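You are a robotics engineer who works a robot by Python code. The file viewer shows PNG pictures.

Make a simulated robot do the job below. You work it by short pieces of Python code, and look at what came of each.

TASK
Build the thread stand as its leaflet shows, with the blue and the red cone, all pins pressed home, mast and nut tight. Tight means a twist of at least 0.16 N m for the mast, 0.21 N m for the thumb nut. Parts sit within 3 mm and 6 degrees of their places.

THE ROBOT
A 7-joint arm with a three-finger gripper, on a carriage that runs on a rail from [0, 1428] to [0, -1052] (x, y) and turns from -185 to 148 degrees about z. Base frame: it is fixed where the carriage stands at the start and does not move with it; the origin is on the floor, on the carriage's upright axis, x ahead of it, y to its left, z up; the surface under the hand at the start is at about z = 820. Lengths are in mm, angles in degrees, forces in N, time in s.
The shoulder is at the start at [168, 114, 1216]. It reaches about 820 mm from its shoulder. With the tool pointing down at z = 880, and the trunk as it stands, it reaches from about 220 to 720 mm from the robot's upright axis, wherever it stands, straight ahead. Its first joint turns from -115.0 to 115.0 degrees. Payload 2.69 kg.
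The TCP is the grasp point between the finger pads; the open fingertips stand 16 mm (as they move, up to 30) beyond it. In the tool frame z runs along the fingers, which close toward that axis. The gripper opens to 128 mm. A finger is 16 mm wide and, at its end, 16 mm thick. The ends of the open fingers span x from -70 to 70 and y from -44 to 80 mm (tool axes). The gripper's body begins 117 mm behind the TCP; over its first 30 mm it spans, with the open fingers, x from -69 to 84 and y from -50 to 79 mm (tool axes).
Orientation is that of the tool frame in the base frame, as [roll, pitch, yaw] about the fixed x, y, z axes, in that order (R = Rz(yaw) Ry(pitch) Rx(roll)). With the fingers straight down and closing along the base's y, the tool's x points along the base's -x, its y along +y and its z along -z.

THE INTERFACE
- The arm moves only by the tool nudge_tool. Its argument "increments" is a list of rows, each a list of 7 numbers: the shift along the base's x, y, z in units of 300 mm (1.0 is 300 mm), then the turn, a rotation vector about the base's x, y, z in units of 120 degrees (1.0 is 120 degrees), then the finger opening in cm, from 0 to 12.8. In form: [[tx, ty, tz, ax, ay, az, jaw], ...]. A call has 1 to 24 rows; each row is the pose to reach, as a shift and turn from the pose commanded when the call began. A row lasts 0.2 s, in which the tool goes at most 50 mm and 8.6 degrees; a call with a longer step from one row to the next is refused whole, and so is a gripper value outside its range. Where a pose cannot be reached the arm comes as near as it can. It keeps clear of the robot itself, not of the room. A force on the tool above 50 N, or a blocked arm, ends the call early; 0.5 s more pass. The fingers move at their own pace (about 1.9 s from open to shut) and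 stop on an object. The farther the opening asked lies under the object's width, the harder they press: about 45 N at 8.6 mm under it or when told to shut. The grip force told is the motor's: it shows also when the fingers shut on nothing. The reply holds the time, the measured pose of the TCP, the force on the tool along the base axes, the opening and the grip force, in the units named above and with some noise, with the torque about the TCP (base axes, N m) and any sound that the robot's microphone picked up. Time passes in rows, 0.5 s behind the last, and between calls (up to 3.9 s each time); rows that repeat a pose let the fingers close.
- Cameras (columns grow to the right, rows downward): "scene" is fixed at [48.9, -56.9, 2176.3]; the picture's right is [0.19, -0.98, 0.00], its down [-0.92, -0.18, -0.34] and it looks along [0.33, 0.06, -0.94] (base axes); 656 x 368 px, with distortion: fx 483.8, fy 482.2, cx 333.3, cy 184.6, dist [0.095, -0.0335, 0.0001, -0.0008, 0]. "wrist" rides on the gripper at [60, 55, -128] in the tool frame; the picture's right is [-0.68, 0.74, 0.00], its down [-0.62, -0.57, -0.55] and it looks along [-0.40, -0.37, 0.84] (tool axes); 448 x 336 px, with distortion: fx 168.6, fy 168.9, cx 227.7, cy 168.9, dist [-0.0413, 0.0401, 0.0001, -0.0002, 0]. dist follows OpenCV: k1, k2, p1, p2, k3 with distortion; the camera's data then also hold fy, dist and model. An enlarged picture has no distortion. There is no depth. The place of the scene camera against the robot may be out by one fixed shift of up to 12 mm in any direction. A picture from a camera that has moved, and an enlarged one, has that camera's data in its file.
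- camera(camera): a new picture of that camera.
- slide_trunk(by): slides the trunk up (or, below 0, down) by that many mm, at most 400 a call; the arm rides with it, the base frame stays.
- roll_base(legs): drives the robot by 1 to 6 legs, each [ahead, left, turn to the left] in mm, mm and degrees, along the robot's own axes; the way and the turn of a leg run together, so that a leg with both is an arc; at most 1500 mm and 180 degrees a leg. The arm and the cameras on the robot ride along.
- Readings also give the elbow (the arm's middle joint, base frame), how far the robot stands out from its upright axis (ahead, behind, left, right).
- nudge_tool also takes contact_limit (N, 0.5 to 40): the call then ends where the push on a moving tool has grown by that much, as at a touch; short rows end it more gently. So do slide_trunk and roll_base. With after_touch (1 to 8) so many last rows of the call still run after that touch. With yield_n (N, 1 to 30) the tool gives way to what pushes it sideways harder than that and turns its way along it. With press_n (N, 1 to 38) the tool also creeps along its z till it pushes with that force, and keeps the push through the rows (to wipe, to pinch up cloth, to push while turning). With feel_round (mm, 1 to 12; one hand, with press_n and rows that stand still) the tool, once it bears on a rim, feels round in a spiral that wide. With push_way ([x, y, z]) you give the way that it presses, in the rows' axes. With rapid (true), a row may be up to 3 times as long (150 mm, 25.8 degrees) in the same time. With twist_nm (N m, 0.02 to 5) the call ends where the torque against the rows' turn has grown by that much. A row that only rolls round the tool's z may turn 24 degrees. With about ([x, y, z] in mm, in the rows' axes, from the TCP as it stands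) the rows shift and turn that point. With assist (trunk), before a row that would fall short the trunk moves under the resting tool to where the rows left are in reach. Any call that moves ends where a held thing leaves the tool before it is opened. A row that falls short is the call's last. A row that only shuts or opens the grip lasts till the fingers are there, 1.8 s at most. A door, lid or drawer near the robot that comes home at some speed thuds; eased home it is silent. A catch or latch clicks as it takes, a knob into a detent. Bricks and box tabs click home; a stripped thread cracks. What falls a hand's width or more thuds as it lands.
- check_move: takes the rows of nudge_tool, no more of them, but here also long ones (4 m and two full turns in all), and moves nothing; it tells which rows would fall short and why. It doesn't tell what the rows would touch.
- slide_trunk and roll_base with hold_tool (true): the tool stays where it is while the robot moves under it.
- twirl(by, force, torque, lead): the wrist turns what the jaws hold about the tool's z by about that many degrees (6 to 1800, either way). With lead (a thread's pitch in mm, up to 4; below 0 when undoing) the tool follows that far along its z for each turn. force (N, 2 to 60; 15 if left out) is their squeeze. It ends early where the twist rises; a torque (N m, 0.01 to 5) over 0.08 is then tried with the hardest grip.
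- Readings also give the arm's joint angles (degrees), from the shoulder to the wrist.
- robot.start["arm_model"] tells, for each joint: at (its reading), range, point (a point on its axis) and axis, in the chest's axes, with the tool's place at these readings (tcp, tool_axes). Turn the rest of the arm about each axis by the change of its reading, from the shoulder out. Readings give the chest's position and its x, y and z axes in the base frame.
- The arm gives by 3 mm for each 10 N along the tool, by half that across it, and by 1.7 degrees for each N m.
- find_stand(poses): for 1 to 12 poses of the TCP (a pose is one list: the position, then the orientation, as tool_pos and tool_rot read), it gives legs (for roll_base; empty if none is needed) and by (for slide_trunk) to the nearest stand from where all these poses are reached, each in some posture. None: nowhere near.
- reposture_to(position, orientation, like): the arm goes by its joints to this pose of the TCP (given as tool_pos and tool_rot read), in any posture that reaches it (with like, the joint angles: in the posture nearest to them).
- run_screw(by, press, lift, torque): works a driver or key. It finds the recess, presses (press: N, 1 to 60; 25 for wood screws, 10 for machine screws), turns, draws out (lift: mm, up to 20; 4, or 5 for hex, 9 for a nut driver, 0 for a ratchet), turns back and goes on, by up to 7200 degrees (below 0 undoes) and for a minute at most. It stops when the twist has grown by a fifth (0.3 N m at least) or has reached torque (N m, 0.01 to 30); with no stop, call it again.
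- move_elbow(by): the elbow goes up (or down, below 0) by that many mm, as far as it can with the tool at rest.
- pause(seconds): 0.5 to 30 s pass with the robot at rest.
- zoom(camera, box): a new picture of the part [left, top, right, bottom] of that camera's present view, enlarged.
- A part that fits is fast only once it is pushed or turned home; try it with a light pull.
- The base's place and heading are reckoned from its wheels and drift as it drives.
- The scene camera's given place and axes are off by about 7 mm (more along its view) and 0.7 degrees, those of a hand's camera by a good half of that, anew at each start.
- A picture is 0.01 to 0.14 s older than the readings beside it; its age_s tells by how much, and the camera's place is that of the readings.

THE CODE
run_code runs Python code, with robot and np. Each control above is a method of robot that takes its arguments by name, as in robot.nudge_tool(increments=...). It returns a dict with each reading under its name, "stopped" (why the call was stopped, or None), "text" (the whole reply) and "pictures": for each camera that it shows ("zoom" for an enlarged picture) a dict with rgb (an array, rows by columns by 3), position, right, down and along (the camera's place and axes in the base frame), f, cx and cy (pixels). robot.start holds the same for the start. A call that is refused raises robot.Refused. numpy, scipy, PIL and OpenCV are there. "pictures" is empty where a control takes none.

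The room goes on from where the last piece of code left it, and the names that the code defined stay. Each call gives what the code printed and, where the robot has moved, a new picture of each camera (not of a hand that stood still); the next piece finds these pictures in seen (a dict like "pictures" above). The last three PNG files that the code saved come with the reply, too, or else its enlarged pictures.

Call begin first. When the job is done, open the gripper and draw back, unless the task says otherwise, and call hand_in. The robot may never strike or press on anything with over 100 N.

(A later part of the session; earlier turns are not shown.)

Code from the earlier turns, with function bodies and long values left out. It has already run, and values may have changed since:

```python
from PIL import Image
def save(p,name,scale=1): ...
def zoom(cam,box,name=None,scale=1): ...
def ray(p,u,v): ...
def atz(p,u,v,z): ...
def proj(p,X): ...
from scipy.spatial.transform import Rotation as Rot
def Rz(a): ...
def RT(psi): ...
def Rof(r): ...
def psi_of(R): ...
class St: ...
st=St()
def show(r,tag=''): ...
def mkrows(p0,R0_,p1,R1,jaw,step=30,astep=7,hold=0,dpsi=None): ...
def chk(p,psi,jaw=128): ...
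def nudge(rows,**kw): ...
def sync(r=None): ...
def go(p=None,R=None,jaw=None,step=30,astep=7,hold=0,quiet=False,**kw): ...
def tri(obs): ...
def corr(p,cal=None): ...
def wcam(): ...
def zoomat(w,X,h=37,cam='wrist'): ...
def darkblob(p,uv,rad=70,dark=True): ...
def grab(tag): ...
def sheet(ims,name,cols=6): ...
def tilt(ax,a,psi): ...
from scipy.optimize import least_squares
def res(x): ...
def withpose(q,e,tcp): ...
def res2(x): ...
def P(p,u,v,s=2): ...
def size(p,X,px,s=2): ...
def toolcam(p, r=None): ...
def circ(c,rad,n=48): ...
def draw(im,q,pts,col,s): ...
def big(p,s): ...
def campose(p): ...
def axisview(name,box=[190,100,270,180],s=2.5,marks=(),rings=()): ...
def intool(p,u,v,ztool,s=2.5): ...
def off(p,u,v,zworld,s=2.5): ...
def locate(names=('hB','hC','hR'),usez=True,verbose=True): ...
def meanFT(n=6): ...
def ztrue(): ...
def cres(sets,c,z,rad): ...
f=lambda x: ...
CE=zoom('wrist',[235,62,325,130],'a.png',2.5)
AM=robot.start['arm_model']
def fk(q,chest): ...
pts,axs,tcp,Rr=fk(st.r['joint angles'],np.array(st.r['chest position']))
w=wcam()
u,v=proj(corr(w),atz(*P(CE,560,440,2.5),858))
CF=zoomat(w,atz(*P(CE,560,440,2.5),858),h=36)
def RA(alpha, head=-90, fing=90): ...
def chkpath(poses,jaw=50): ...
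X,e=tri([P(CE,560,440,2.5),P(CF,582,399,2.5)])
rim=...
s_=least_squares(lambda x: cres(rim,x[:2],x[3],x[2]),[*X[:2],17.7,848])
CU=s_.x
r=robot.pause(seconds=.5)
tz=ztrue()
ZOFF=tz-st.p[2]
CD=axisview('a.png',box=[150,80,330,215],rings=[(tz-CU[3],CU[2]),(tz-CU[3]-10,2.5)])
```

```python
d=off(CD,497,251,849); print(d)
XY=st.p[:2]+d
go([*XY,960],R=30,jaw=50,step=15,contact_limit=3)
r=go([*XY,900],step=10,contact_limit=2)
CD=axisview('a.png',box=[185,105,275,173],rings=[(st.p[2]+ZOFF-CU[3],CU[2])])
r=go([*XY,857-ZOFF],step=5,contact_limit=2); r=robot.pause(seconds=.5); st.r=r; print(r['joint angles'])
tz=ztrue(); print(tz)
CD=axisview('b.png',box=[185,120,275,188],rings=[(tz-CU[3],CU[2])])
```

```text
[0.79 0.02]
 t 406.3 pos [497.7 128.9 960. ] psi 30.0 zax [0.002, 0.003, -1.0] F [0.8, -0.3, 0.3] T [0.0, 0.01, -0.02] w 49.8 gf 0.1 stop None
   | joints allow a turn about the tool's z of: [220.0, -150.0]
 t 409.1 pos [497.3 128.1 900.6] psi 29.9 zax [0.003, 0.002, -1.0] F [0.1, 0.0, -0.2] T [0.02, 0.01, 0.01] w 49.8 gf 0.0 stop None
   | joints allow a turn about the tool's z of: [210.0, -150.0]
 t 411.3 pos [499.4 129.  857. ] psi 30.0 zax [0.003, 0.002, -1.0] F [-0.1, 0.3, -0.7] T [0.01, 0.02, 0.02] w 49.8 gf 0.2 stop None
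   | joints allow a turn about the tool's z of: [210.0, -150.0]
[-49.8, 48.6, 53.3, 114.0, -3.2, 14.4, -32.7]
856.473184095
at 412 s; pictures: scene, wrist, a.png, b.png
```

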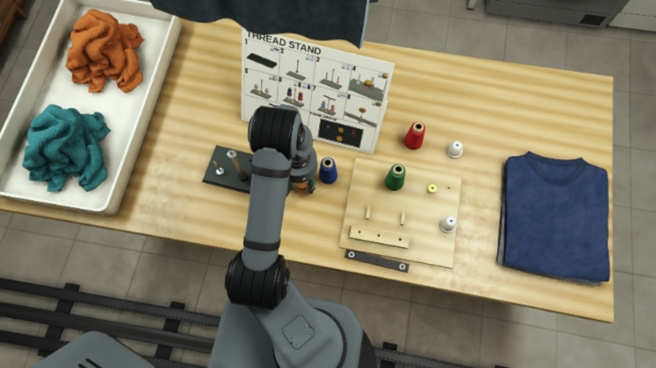

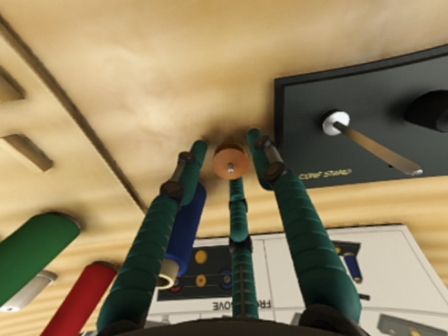

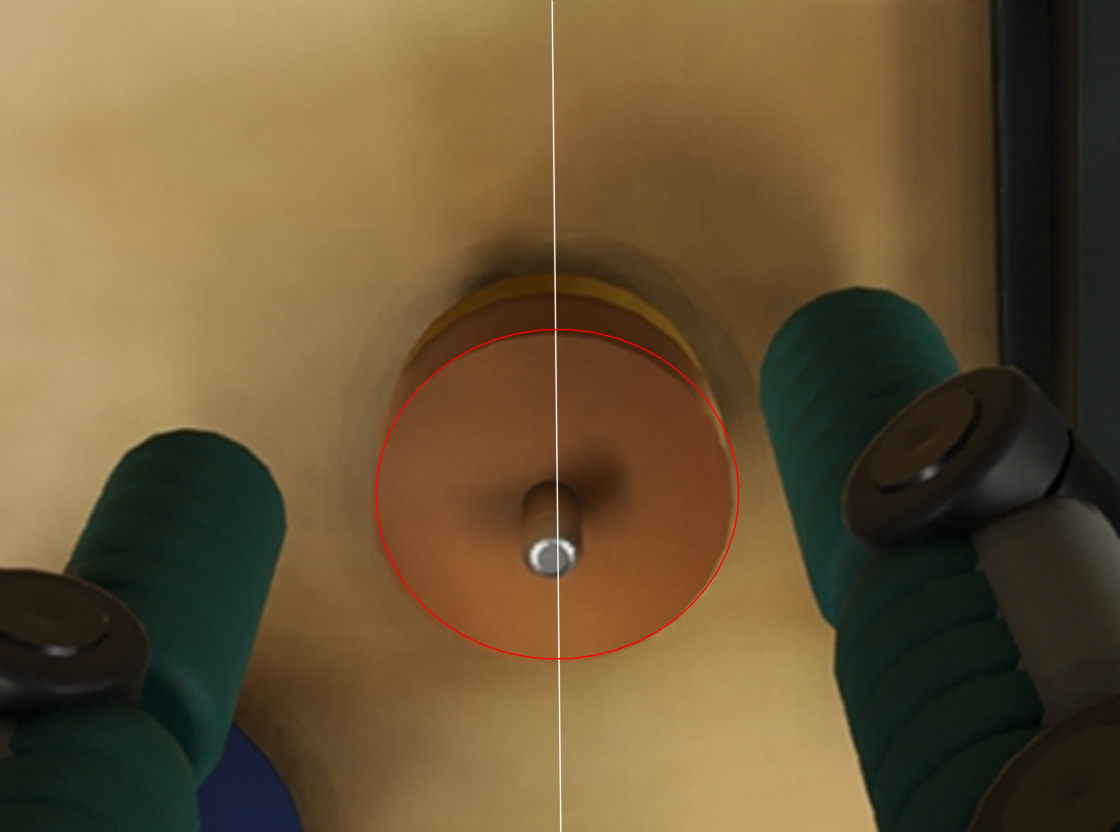

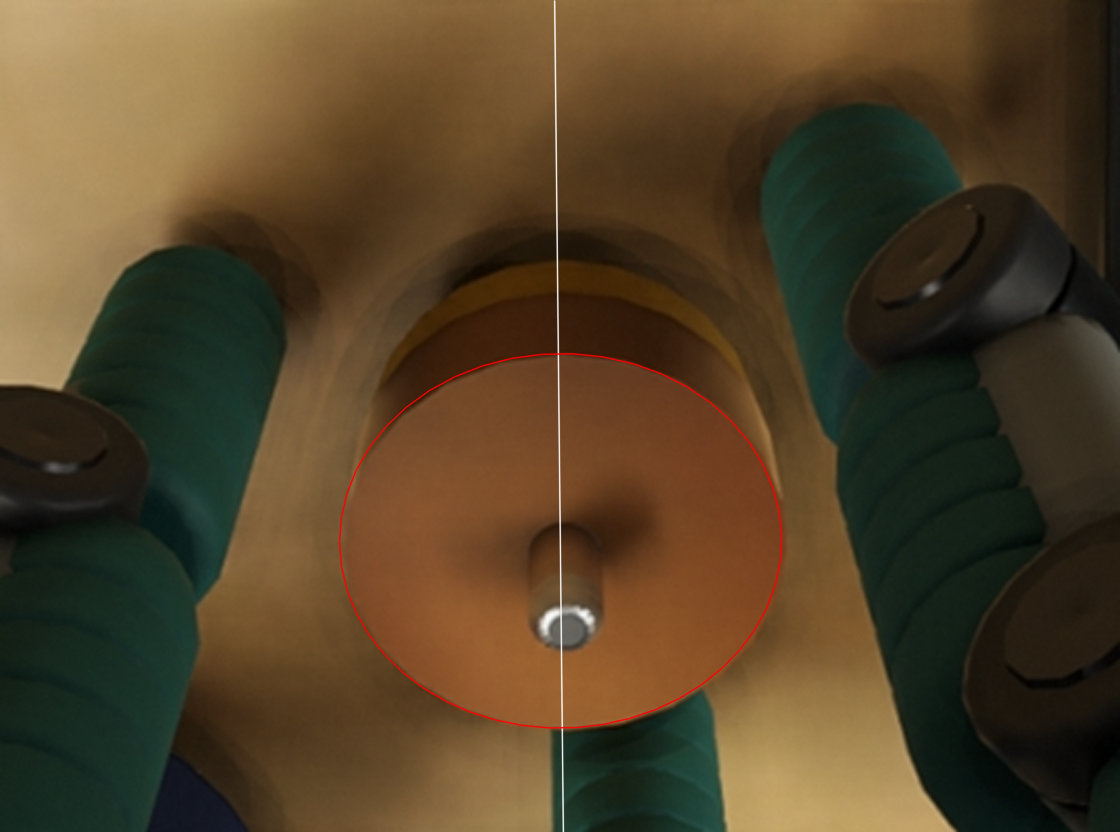

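```python
r=go(jaw=40,hold=1,quiet=True)
r=go(jaw=30,hold=3)
CUZ=tz-CU[3]
go([*XY,990],step=15,contact_limit=5); r=robot.pause(seconds=.7); show(r)
go([385,-60,990],R=30,step=20)
go([385,-60,920],step=12,contact_limit=3); r=robot.pause(seconds=.5); st.r=r; print(r['joint angles'])
tz=ztrue(); ZOFF=tz-st.p[2]; print(tz)
CD=axisview('a.png',box=[160,85,310,197],rings=[(CUZ,CU[2]),(tz-843,11)])
```

```text
t 414.0 pos [499.3 129.  857.3] psi 30.0 zax [0.003, 0.002, -1.0] F [-0.3, -0.4, -0.6] T [-0.01, 0.0, 0.0] w 34.0 gf 16.9 stop None
   | mean force: [-0.19, -0.26, -0.08]
   | joints allow a turn about the tool's z of: [210.0, -150.0]
 t 419.7 pos [498.2 128.  991. ] psi 29.9 zax [-0.005, 0.001, -1.0] F [1.1, 0.8, -0.3] T [0.0, 0.0, -0.01] w 34.8 gf 17.1 stop None
   | joints allow a turn about the tool's z of: [220.0, -150.0]
 t 420.4 pos [498.5 127.9 990.6] psi 29.9 zax [-0.005, 0.001, -1.0] F [0.3, -0.6, 0.5] T [0.02, 0.02, 0.0] w 34.8 gf 17.2 stop None
   | mean force: [-0.14, -0.13, 0.09]
 t 423.1 pos [385.7 -59.6 990.4] psi 29.9 zax [-0.006, 0.003, -1.0] F [-0.2, 0.6, -0.3] T [-0.01, -0.04, 0.02] w 34.8 gf 17.4 stop None
   | joints allow a turn about the tool's z of: [250.0, -100.0]
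 t 426.3 pos [384.4 -58.5 920.3] psi 29.9 zax [-0.006, 0.003, -1.0] F [0.1, -0.8, -0.2] T [0.01, 0.01, 0.0] w 34.8 gf 17.4 stop None
   | joints allow a turn about the tool's z of: [240.0, -270.0]
[-38.5, 76.3, 34.0, 137.9, -3.4, 9.6, -69.1]
919.3780949
at 427 s; pictures: scene, wrist, a.png
```

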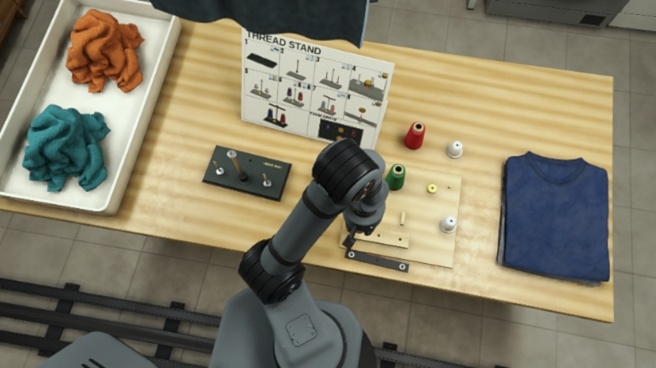

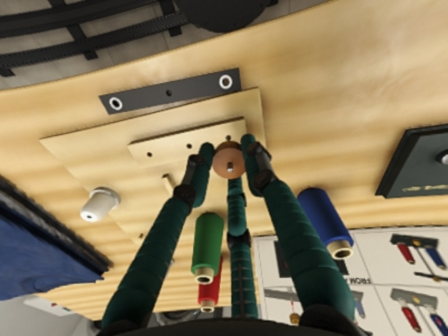

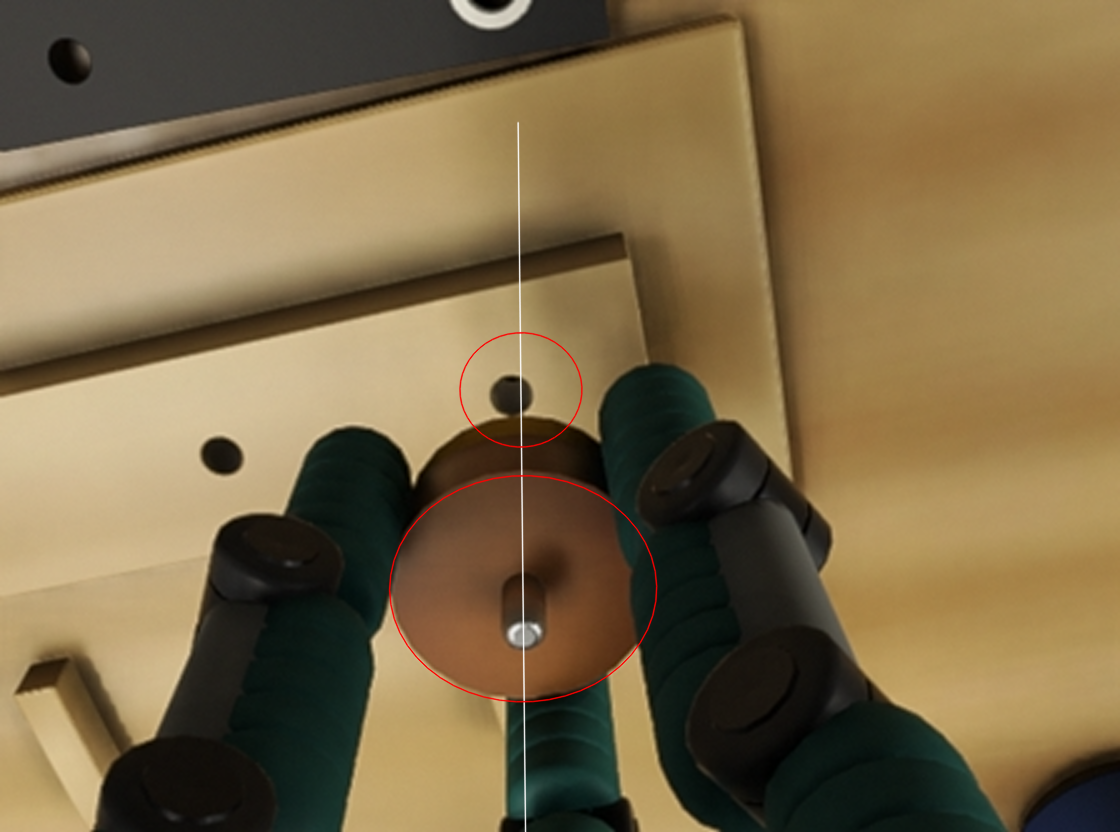

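```python
go([385,-60,888],step=8,contact_limit=2,quiet=True)
r=go([385,-60,874],step=0.8,contact_limit=2); r=robot.pause(seconds=.5); st.r=r; show(r)
tz=ztrue(); print('touch',tz,'block top',tz-CUZ-29)
go(jaw=50,hold=2)
r=go([st.p[0],st.p[1],940],step=6,contact_limit=3); r=robot.pause(seconds=.5); st.r=r
CG=axisview('a.png',box=[185,100,275,168],rings=[(st.p[2]-1-(tz-CUZ),CU[2])])
CUTOP=tz-CUZ
```

```text
STOP t 430.8 pos [384.6 -60.4 883. ] psi 29.9 zax [-0.005, 0.001, -1.0] F [0.1, -0.5, 1.5] T [-0.01, -0.02, -0.02] w 34.8 gf 16.7 stop stopped in row 9: the force on the tool changed by as much as was asked; the commanded pose now lies on the row's line, as far along as the tool got
   | joints allow a turn about the tool's z of: [360.0, -260.0]
   | stopped in row 9: the force on the tool changed by as much as was asked; the commanded pose now lies on the row's line, as far along as the tool got
 t 431.3 pos [384.6 -60.4 883. ] psi 29.9 zax [-0.005, 0.001, -1.0] F [-0.1, 0.3, -0.8] T [-0.02, -0.01, -0.01] w 34.8 gf 16.9 stop None
   | mean force: [0.11, 0.35, 0.07]
touch 881.820521765 block top 845.3165182584498
 t 432.2 pos [384.6 -60.4 883. ] psi 29.9 zax [-0.005, 0.001, -1.0] F [0.1, -0.3, 0.3] T [0.02, -0.01, 0.02] w 49.6 gf 0.0 stop None
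   | mean force: [0.22, -0.2, -0.21]
   | joints allow a turn about the tool's z of: [360.0, -260.0]
 t 434.9 pos [384.4 -59.9 940.6] psi 29.9 zax [-0.005, 0.001, -1.0] F [0.1, 1.2, -0.3] T [-0.03, -0.02, -0.03] w 49.6 gf 0.7 stop None
   | joints allow a turn about the tool's z of: [240.0, -110.0]
at 435 s; pictures: scene, wrist, a.png
```

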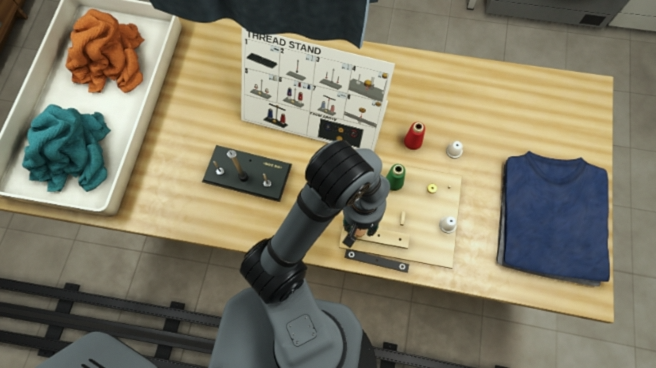

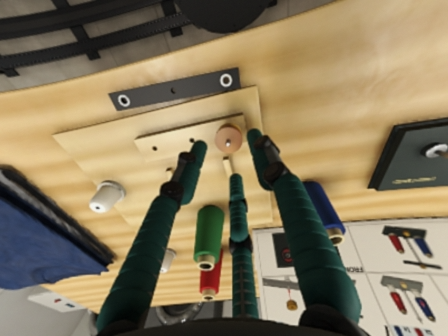

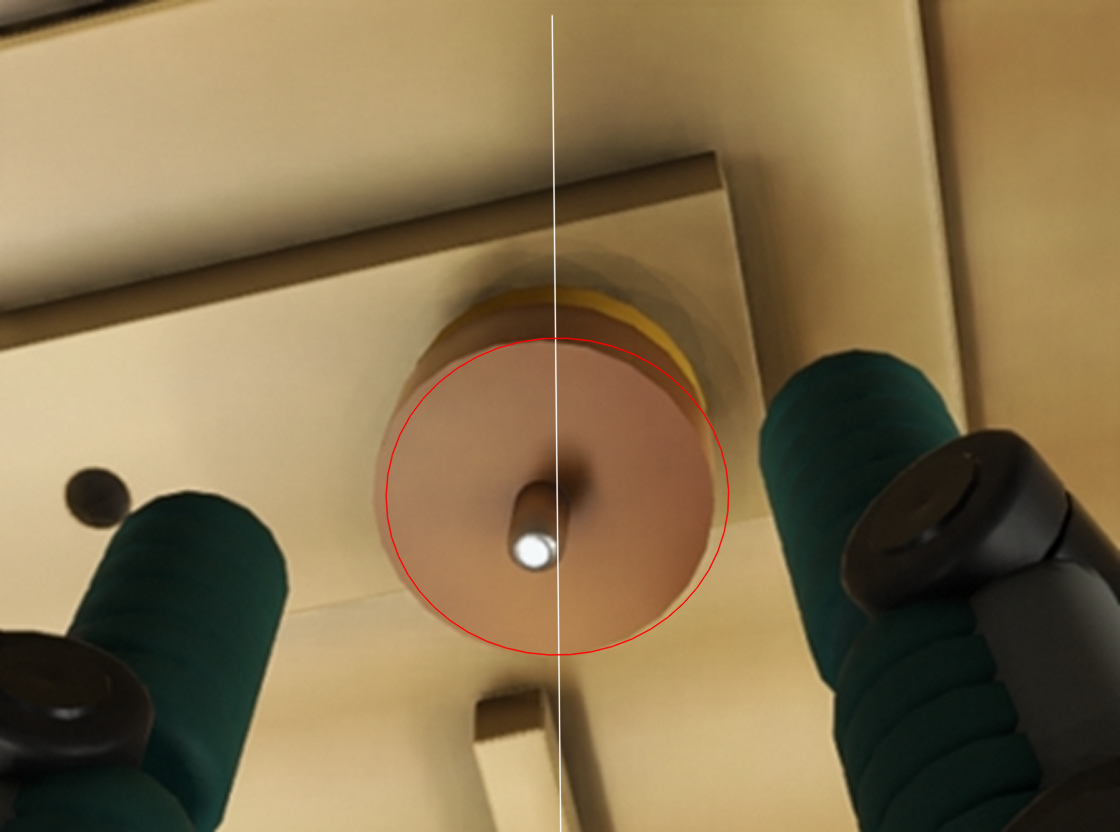

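```python
robot.pause(seconds=2)
CG=axisview('a.png',box=[185,100,275,168],rings=[(st.p[2]-1-CUTOP,CU[2])])
go([385,-60,1000],step=15,quiet=True)
go([385,30,1000],R=RA(0,-90,330),step=20)
print(robot.check_move(increments=mkrows(st.p,st.R,[385,20,1000],RA(45,-90,330),50))['text'])
r=go([385,20,1000],R=RA(45,-90,330),astep=5,step=20); r=robot.pause(seconds=.5); st.r=r; print(r['joint angles'])
pts,axs,tcp,Rr=fk(st.r['joint angles'],np.array(st.r['chest position'])); print(pts)
w=wcam(); CH=zoomat(w,[386,-61,865],h=36); save(CH,'b.png',2.5)
```

```text
t 440.3 pos [ 385.    30.2 1000.6] psi 60.0 zax [0.0, -0.0, -1.0] F [1.2, 0.5, 0.3] T [0.02, 0.0, 0.04] w 49.6 gf 0.1 stop None
   | joints allow a turn about the tool's z of: [260.0, -90.0]
every row is in reach
 t 442.5 pos [ 384.    21.3 1000. ] psi 60.1 zax [0.007, -0.707, -0.708] F [-0.3, -0.9, 0.6] T [0.0, 0.01, 0.0] w 50.1 gf 0.5 stop None
   | joints allow a turn about the tool's z of: [120.0, -180.0]
[-86.4, 75.2, 39.9, 121.3, -79.2, 59.7, -9.5]
[[  58.9    -0.2  1109.8 ]
 [  68.78  156.54 1189.8 ]
 [  68.78  156.54 1209.8 ]
 [ 275.92  197.57 1407.63]
 [ 332.07  208.69 1348.34]
 [ 382.23  218.64 1198.35]
 [ 382.79  169.21 1148.79]]
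at 443 s; pictures: scene, wrist, a.png, b.png
```

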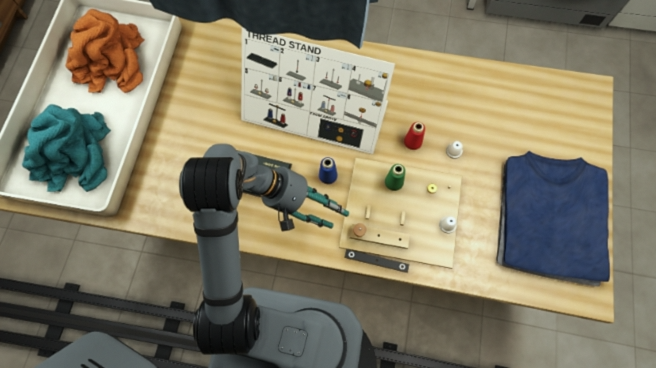

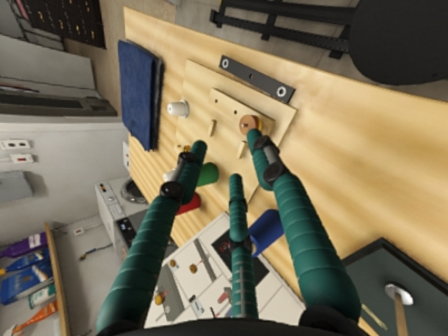

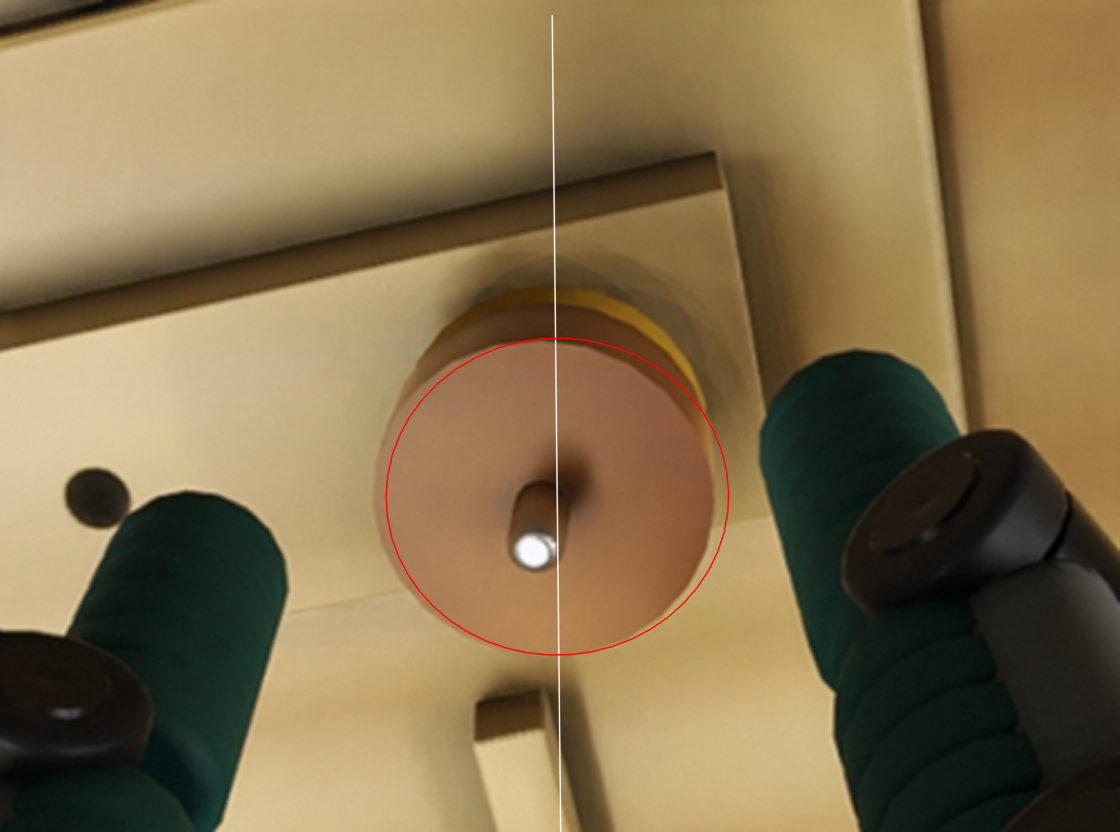

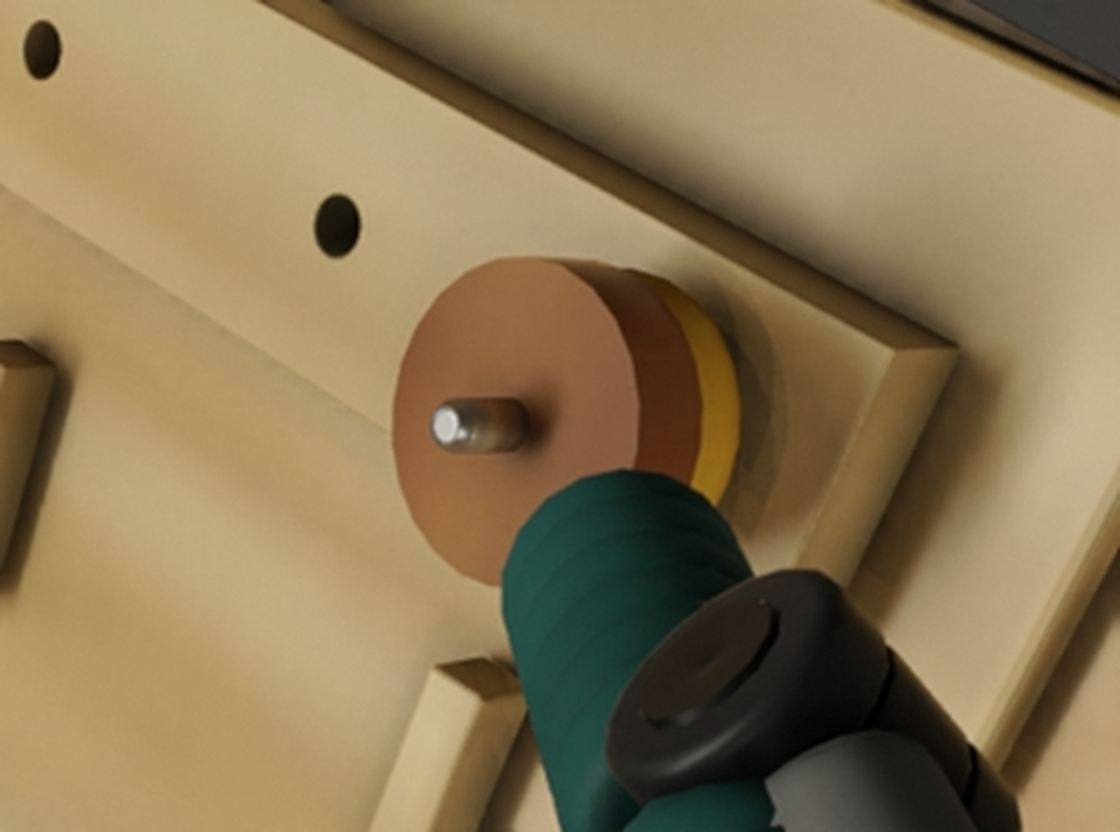

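```python
Xt,e=tri([P(CG,533,551,2.5),P(CH,446,424,2.5)]); print('peg tip',Xt,e)
rim=[(CG,[(374,495),(392,420),(440,368),(535,341),(620,358),(685,412),(713,500),(690,580),(630,638),(545,655),(450,632),(395,570)]),(CH,[(393,420),(410,340),(460,280),(520,257),(570,268),(620,325),(638,420),(410,510),(450,565),(495,585)])]
def planecirc(sets,c,n,rad):
    out=[]
    for p,pts in sets:
        for u,v in pts:
            o,d=ray(*P(p,u,v,2.5)); X=o+d*((c-o)@n)/(d@n); out.append(np.linalg.norm(X-c)-rad)
    return out
def f(x):
    n=np.array([x[3],x[4],1]); n/=np.linalg.norm(n)
    return planecirc(rim,x[:3],n,17.8)+list((x[:3]+n*10.5-Xt)*2)
s_=least_squares(f,[386,-61,874,0,0]); print(s_.x.round(3).tolist(),np.std(s_.fun))
CC0=s_.x[:3]; CN=np.array([s_.x[3],s_.x[4],1]); CN/=np.linalg.norm(CN)
R85=RA(85,-90,330)
print(robot.check_move(increments=mkrows(st.p,st.R,[380,-20,1000],R85,60))['text'])
r=go([380,-20,1000],R=R85,jaw=60,astep=4,step=20); r=robot.pause(seconds=.5); st.r=r; print(r['joint angles'])
pts,axs,tcp,Rr=fk(st.r['joint angles'],np.array(st.r['chest position'])); print(pts,axs)
zoom('scene',[170,140,380,290],'a.png',1.7)
```

```text
peg tip [387.01 -63.11 882.96] [0.67, 0.67]
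[387.009, -62.179, 872.357, -0.022, -0.078] 0.5678714841043593
every row is in reach
 t 445.4 pos [380.  -19.7 999.2] psi 60.6 zax [0.005, -0.996, -0.09] F [1.2, 0.2, -0.3] T [0.05, 0.0, -0.03] w 59.4 gf 0.0 stop None
   | joints allow a turn about the tool's z of: [140.0, -180.0]
[-80.9, 61.4, 73.1, 108.9, -102.3, 101.3, 0.3]
[[  58.9    -0.1  1109.8 ]
 [  83.76  154.97 1189.8 ]
 [  83.76  154.97 1209.8 ]
 [ 352.43  250.13 1259.71]
 [ 383.02  260.96 1183.96]
 [ 377.85  259.17 1025.58]
 [ 378.15  189.47 1019.15]] [[ 0.    0.   -1.  ]
 [ 0.    0.   -1.  ]
 [-0.33  0.94  0.  ]
 [-0.33  0.94  0.  ]
 [-0.03 -0.01 -1.  ]
 [-0.75 -0.46 -0.47]
 [ 0.   -1.   -0.09]]
at 446 s; pictures: scene, wrist, a.png
```

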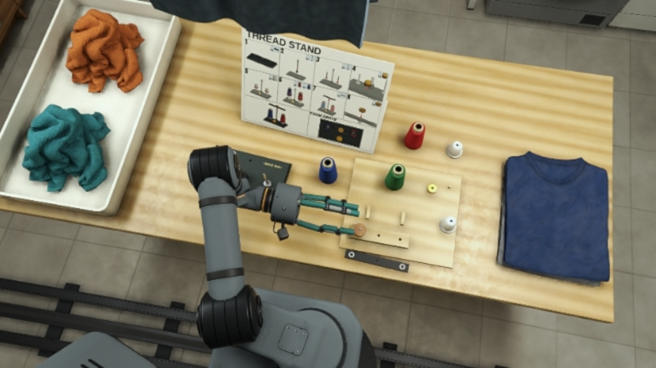

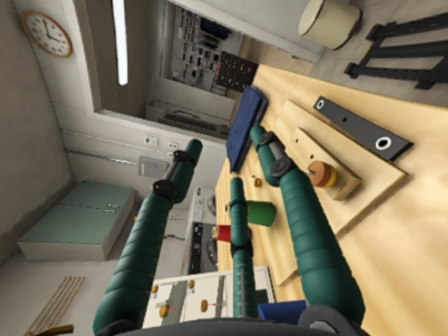

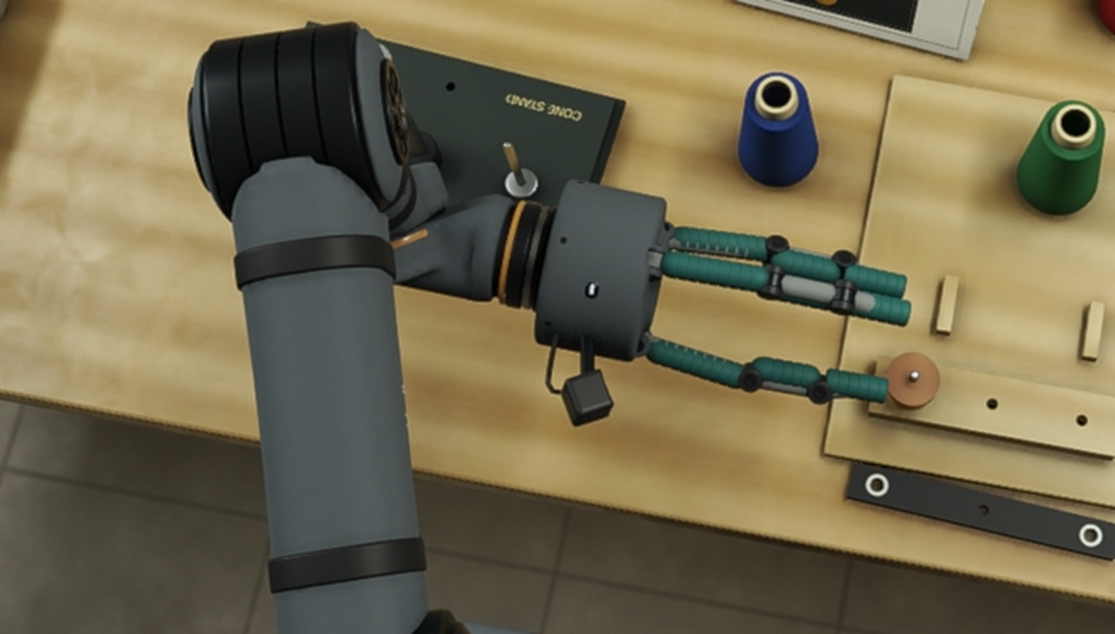

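```python
HEAD=-75
R85=RA(85,HEAD,330)
def upv(R,fing=330): return R@np.array([np.cos(np.radians(fing)),np.sin(np.radians(fing)),0])
Cp=np.array([387,-61.7,867.])
def tcp_for(C,R,back=0): return C-(18+back)*R[:,2]+14.9*upv(R)
CMDOFF=np.array([1.5,0,-0.7])
pa=tcp_for(Cp,R85,35)-CMDOFF; print(pa)
print(chkpath([((pa[0],pa[1],1000),R85),(pa,R85),(tcp_for(Cp,R85),R85)],60))
r=go([pa[0],pa[1],1000],R=R85,astep=4,step=15)
r=go([pa[0],pa[1],930],step=10,contact_limit=3); r=robot.pause(seconds=.5); st.r=r; print(r['joint angles'])
pts,axs,tcp,Rr=fk(st.r['joint angles'],np.array(st.r['chest position'])); print(pts[3:],axs[5])
zoom('scene',[170,140,380,290],'a.png',1.7)
```

```text
[372.17 -11.96 887.16]
every row is in reach
 t 447.1 pos [373.   -9.8 999.6] psi 75.7 zax [0.267, -0.96, -0.088] F [0.0, -0.1, -0.1] T [0.0, 0.01, 0.01] w 59.4 gf 0.1 stop None
   | joints allow a turn about the tool's z of: [170.0, -200.0]
 t 450.5 pos [372.9 -12.8 930. ] psi 75.6 zax [0.264, -0.961, -0.088] F [0.6, 0.4, 0.4] T [-0.03, -0.03, 0.02] w 59.4 gf 0.2 stop None
   | joints allow a turn about the tool's z of: [170.0, -200.0]
[-89.4, 66.5, 87.6, 108.6, -114.9, 99.9, 15.2]
[[ 327.06  269.2  1188.96]
 [ 338.93  274.21 1107.56]
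 [ 298.23  257.06  955.36]
 [ 316.69  189.82  949.19]] [-0.68 -0.68 -0.26]
at 451 s; pictures: scene, wrist, a.png
```

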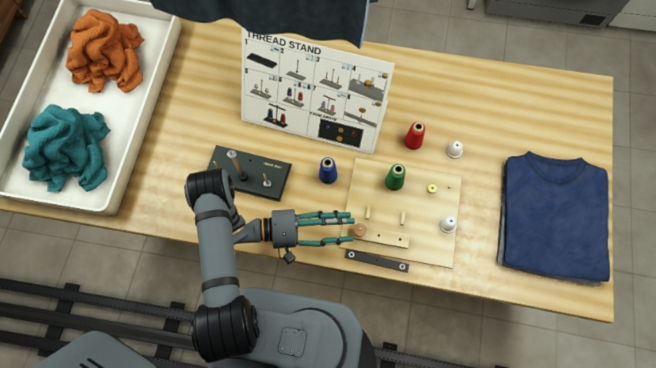

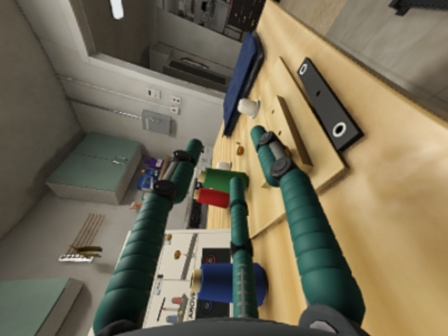

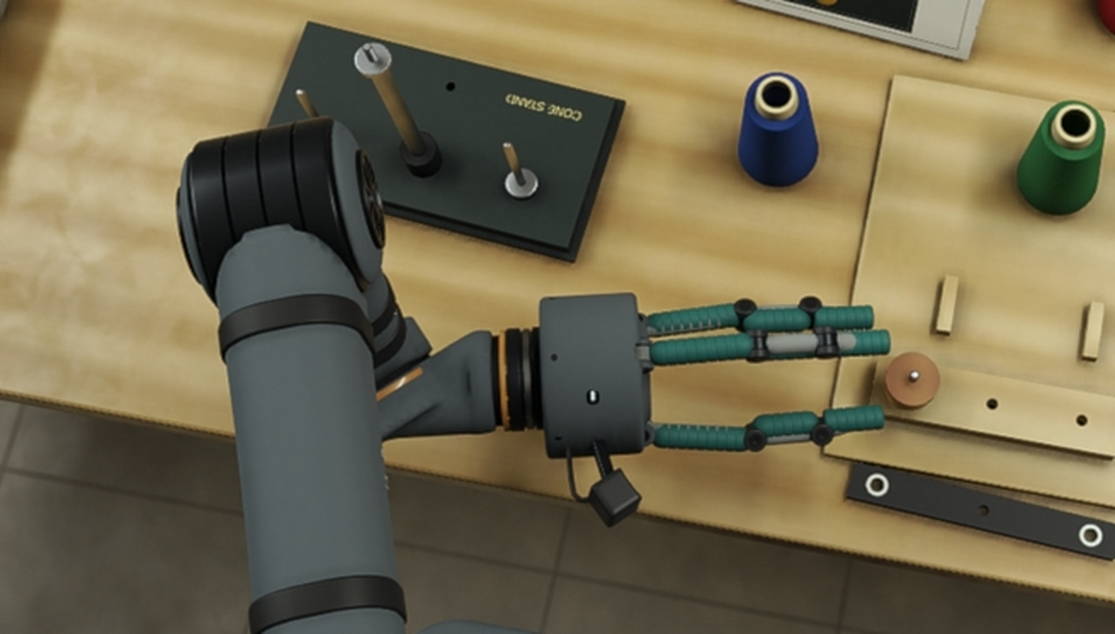

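```python
r=go(pa,step=8,contact_limit=3)
r=go(tcp_for(Cp,R85,15)-CMDOFF,step=5,contact_limit=2); r=robot.pause(seconds=.5); st.r=r; print(r['joint angles'])
def circ3(c,n,rad,k=48):
    n=n/np.linalg.norm(n); a=np.cross(n,[0.3,0.5,0.81]); a/=np.linalg.norm(a); b=np.cross(n,a)
    t=np.linspace(0,2*np.pi,k+1)[:,None]; return c+rad*(np.cos(t)*a+np.sin(t)*b)
def drawpuck(im,q,c,n,s=2.5):
    draw(im,q,circ3(c,n,17.8),(255,0,0),s); draw(im,q,circ3(c-12*n,n,17.8),(255,0,0),s); draw(im,q,circ3(c+10.5*n,n,2.2),(0,255,255),s); draw(im,q,circ3(c-29*n,n,8),(0,0,255),s)
p=zoom('wrist',[200,115,300,190]); im=big(p,2.5); drawpuck(im,corr(p),CC0,CN); Image.fromarray(im).save('a.png'); CI=p
print(campose(p)[0],st.p)
zoom('scene',[320,200,390,255],'b.png',1.6)
```

```text
t 453.2 pos [370.9 -12.1 888. ] psi 75.6 zax [0.263, -0.961, -0.087] F [-1.1, 0.3, -0.2] T [0.0, -0.04, 0.04] w 59.4 gf 0.0 stop None
   | joints allow a turn about the tool's z of: [170.0, -200.0]
 t 454.5 pos [376.4 -30.7 885.3] psi 75.4 zax [0.262, -0.961, -0.088] F [-0.7, 1.2, -0.2] T [0.02, -0.03, 0.02] w 59.4 gf 0.0 stop None
   | joints allow a turn about the tool's z of: [120.0, -200.0]
[-84.5, 64.9, 96.7, 101.4, -118.7, 101.0, 16.6]
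[378.63 -32.56 884.66] [377.33 -31.2  885.42]
at 455 s; pictures: scene, wrist, a.png, b.png
```

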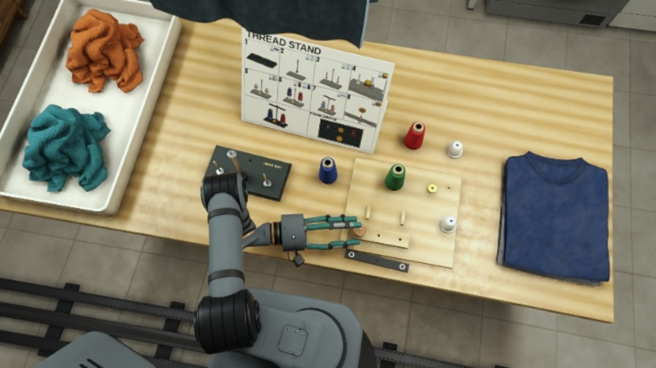

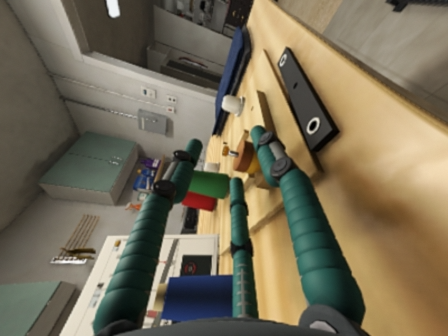

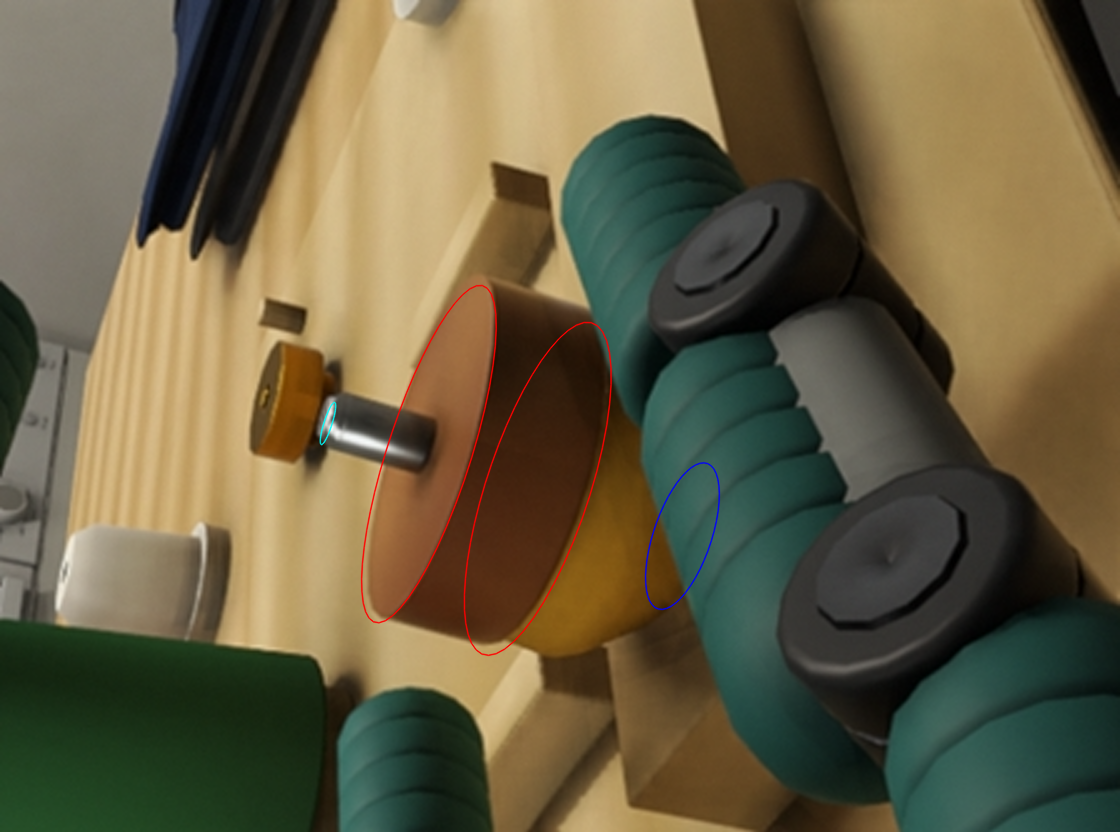

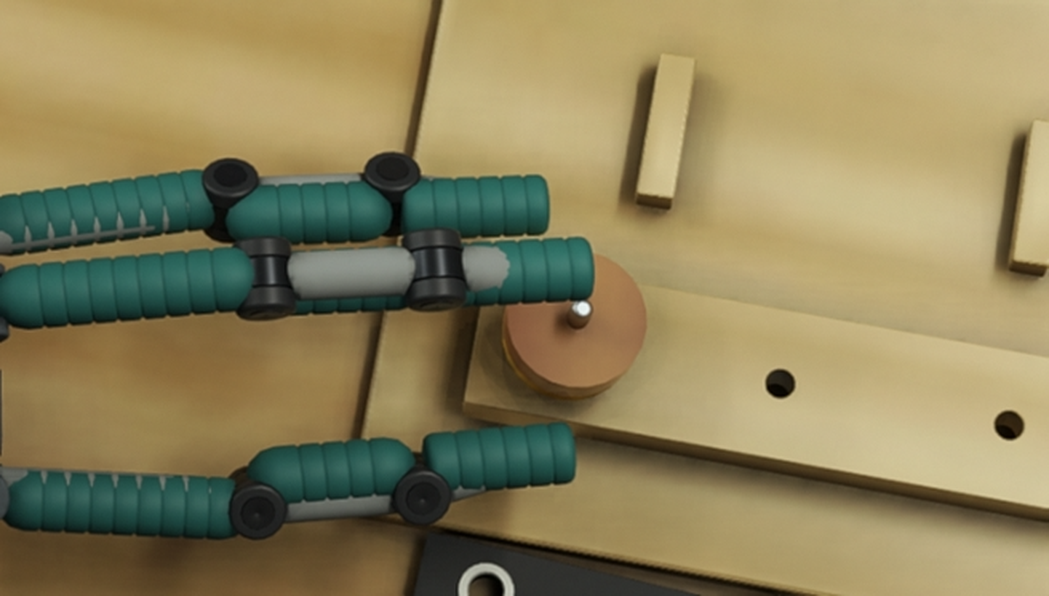

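```python
Cp=np.array([386.7,-61.7,866.5])
r=go(tcp_for(Cp,R85,0)-CMDOFF+[0,0.7,0],step=4,contact_limit=2)
r=go(jaw=50,hold=2)
r=go(jaw=44,hold=2)
r=go(jaw=37,hold=3)
p=zoom('wrist',[200,125,300,200]); im=big(p,2.5); drawpuck(im,corr(p),CC0,CN); Image.fromarray(im).save('a.png')
r=go(st.p+[0,0,25],step=4,contact_limit=4); r=robot.pause(seconds=1); st.r=r; show(r)
p=zoom('wrist',[200,125,300,200]); im=big(p,2.5); drawpuck(im,corr(p),CC0+[0,0,25],CN); Image.fromarray(im).save('b.png'); CJ=p
zoom('scene',[320,200,390,255],'c.png',1.6)
```

```text
t 456.3 pos [381.9 -44.6 883.7] psi 75.5 zax [0.262, -0.961, -0.089] F [0.6, -0.8, -0.5] T [0.0, -0.04, 0.0] w 59.4 gf 0.0 stop None
   | joints allow a turn about the tool's z of: [120.0, -200.0]
 t 457.2 pos [381.5 -44.5 883.7] psi 75.5 zax [0.262, -0.961, -0.089] F [0.5, 0.1, 0.9] T [0.03, 0.03, -0.02] w 49.8 gf 0.1 stop None
   | mean force: [-0.04, 0.24, -0.3]
   | joints allow a turn about the tool's z of: [120.0, -200.0]
 t 458.2 pos [381.5 -44.5 883.7] psi 75.5 zax [0.262, -0.961, -0.089] F [0.9, -0.8, -0.5] T [-0.02, 0.01, 0.0] w 43.6 gf 0.0 stop None
   | mean force: [-0.25, -0.03, 0.16]
   | joints allow a turn about the tool's z of: [120.0, -200.0]
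 t 459.6 pos [381.6 -44.5 883.6] psi 75.5 zax [0.262, -0.961, -0.089] F [-0.5, -0.7, 0.0] T [-0.06, 0.0, -0.01] w 42.5 gf 19.1 stop None
   | mean force: [0.03, 0.11, -0.16]
   | joints allow a turn about the tool's z of: [120.0, -200.0]
 t 461.4 pos [381.2 -44.8 907.4] psi 75.5 zax [0.262, -0.961, -0.09] F [-0.3, -0.3, -0.1] T [-0.01, 0.03, 0.02] w 42.5 gf 19.4 stop None
   | joints allow a turn about the tool's z of: [120.0, -210.0]
 t 462.4 pos [381.2 -44.8 907.2] psi 75.7 zax [0.263, -0.961, -0.088] F [0.6, -0.4, -0.6] T [-0.01, -0.03, 0.01] w 42.5 gf 19.2 stop None
   | mean force: [0.28, -0.04, -0.08]
at 462 s; pictures: scene, wrist, a.png, b.png, c.png
```

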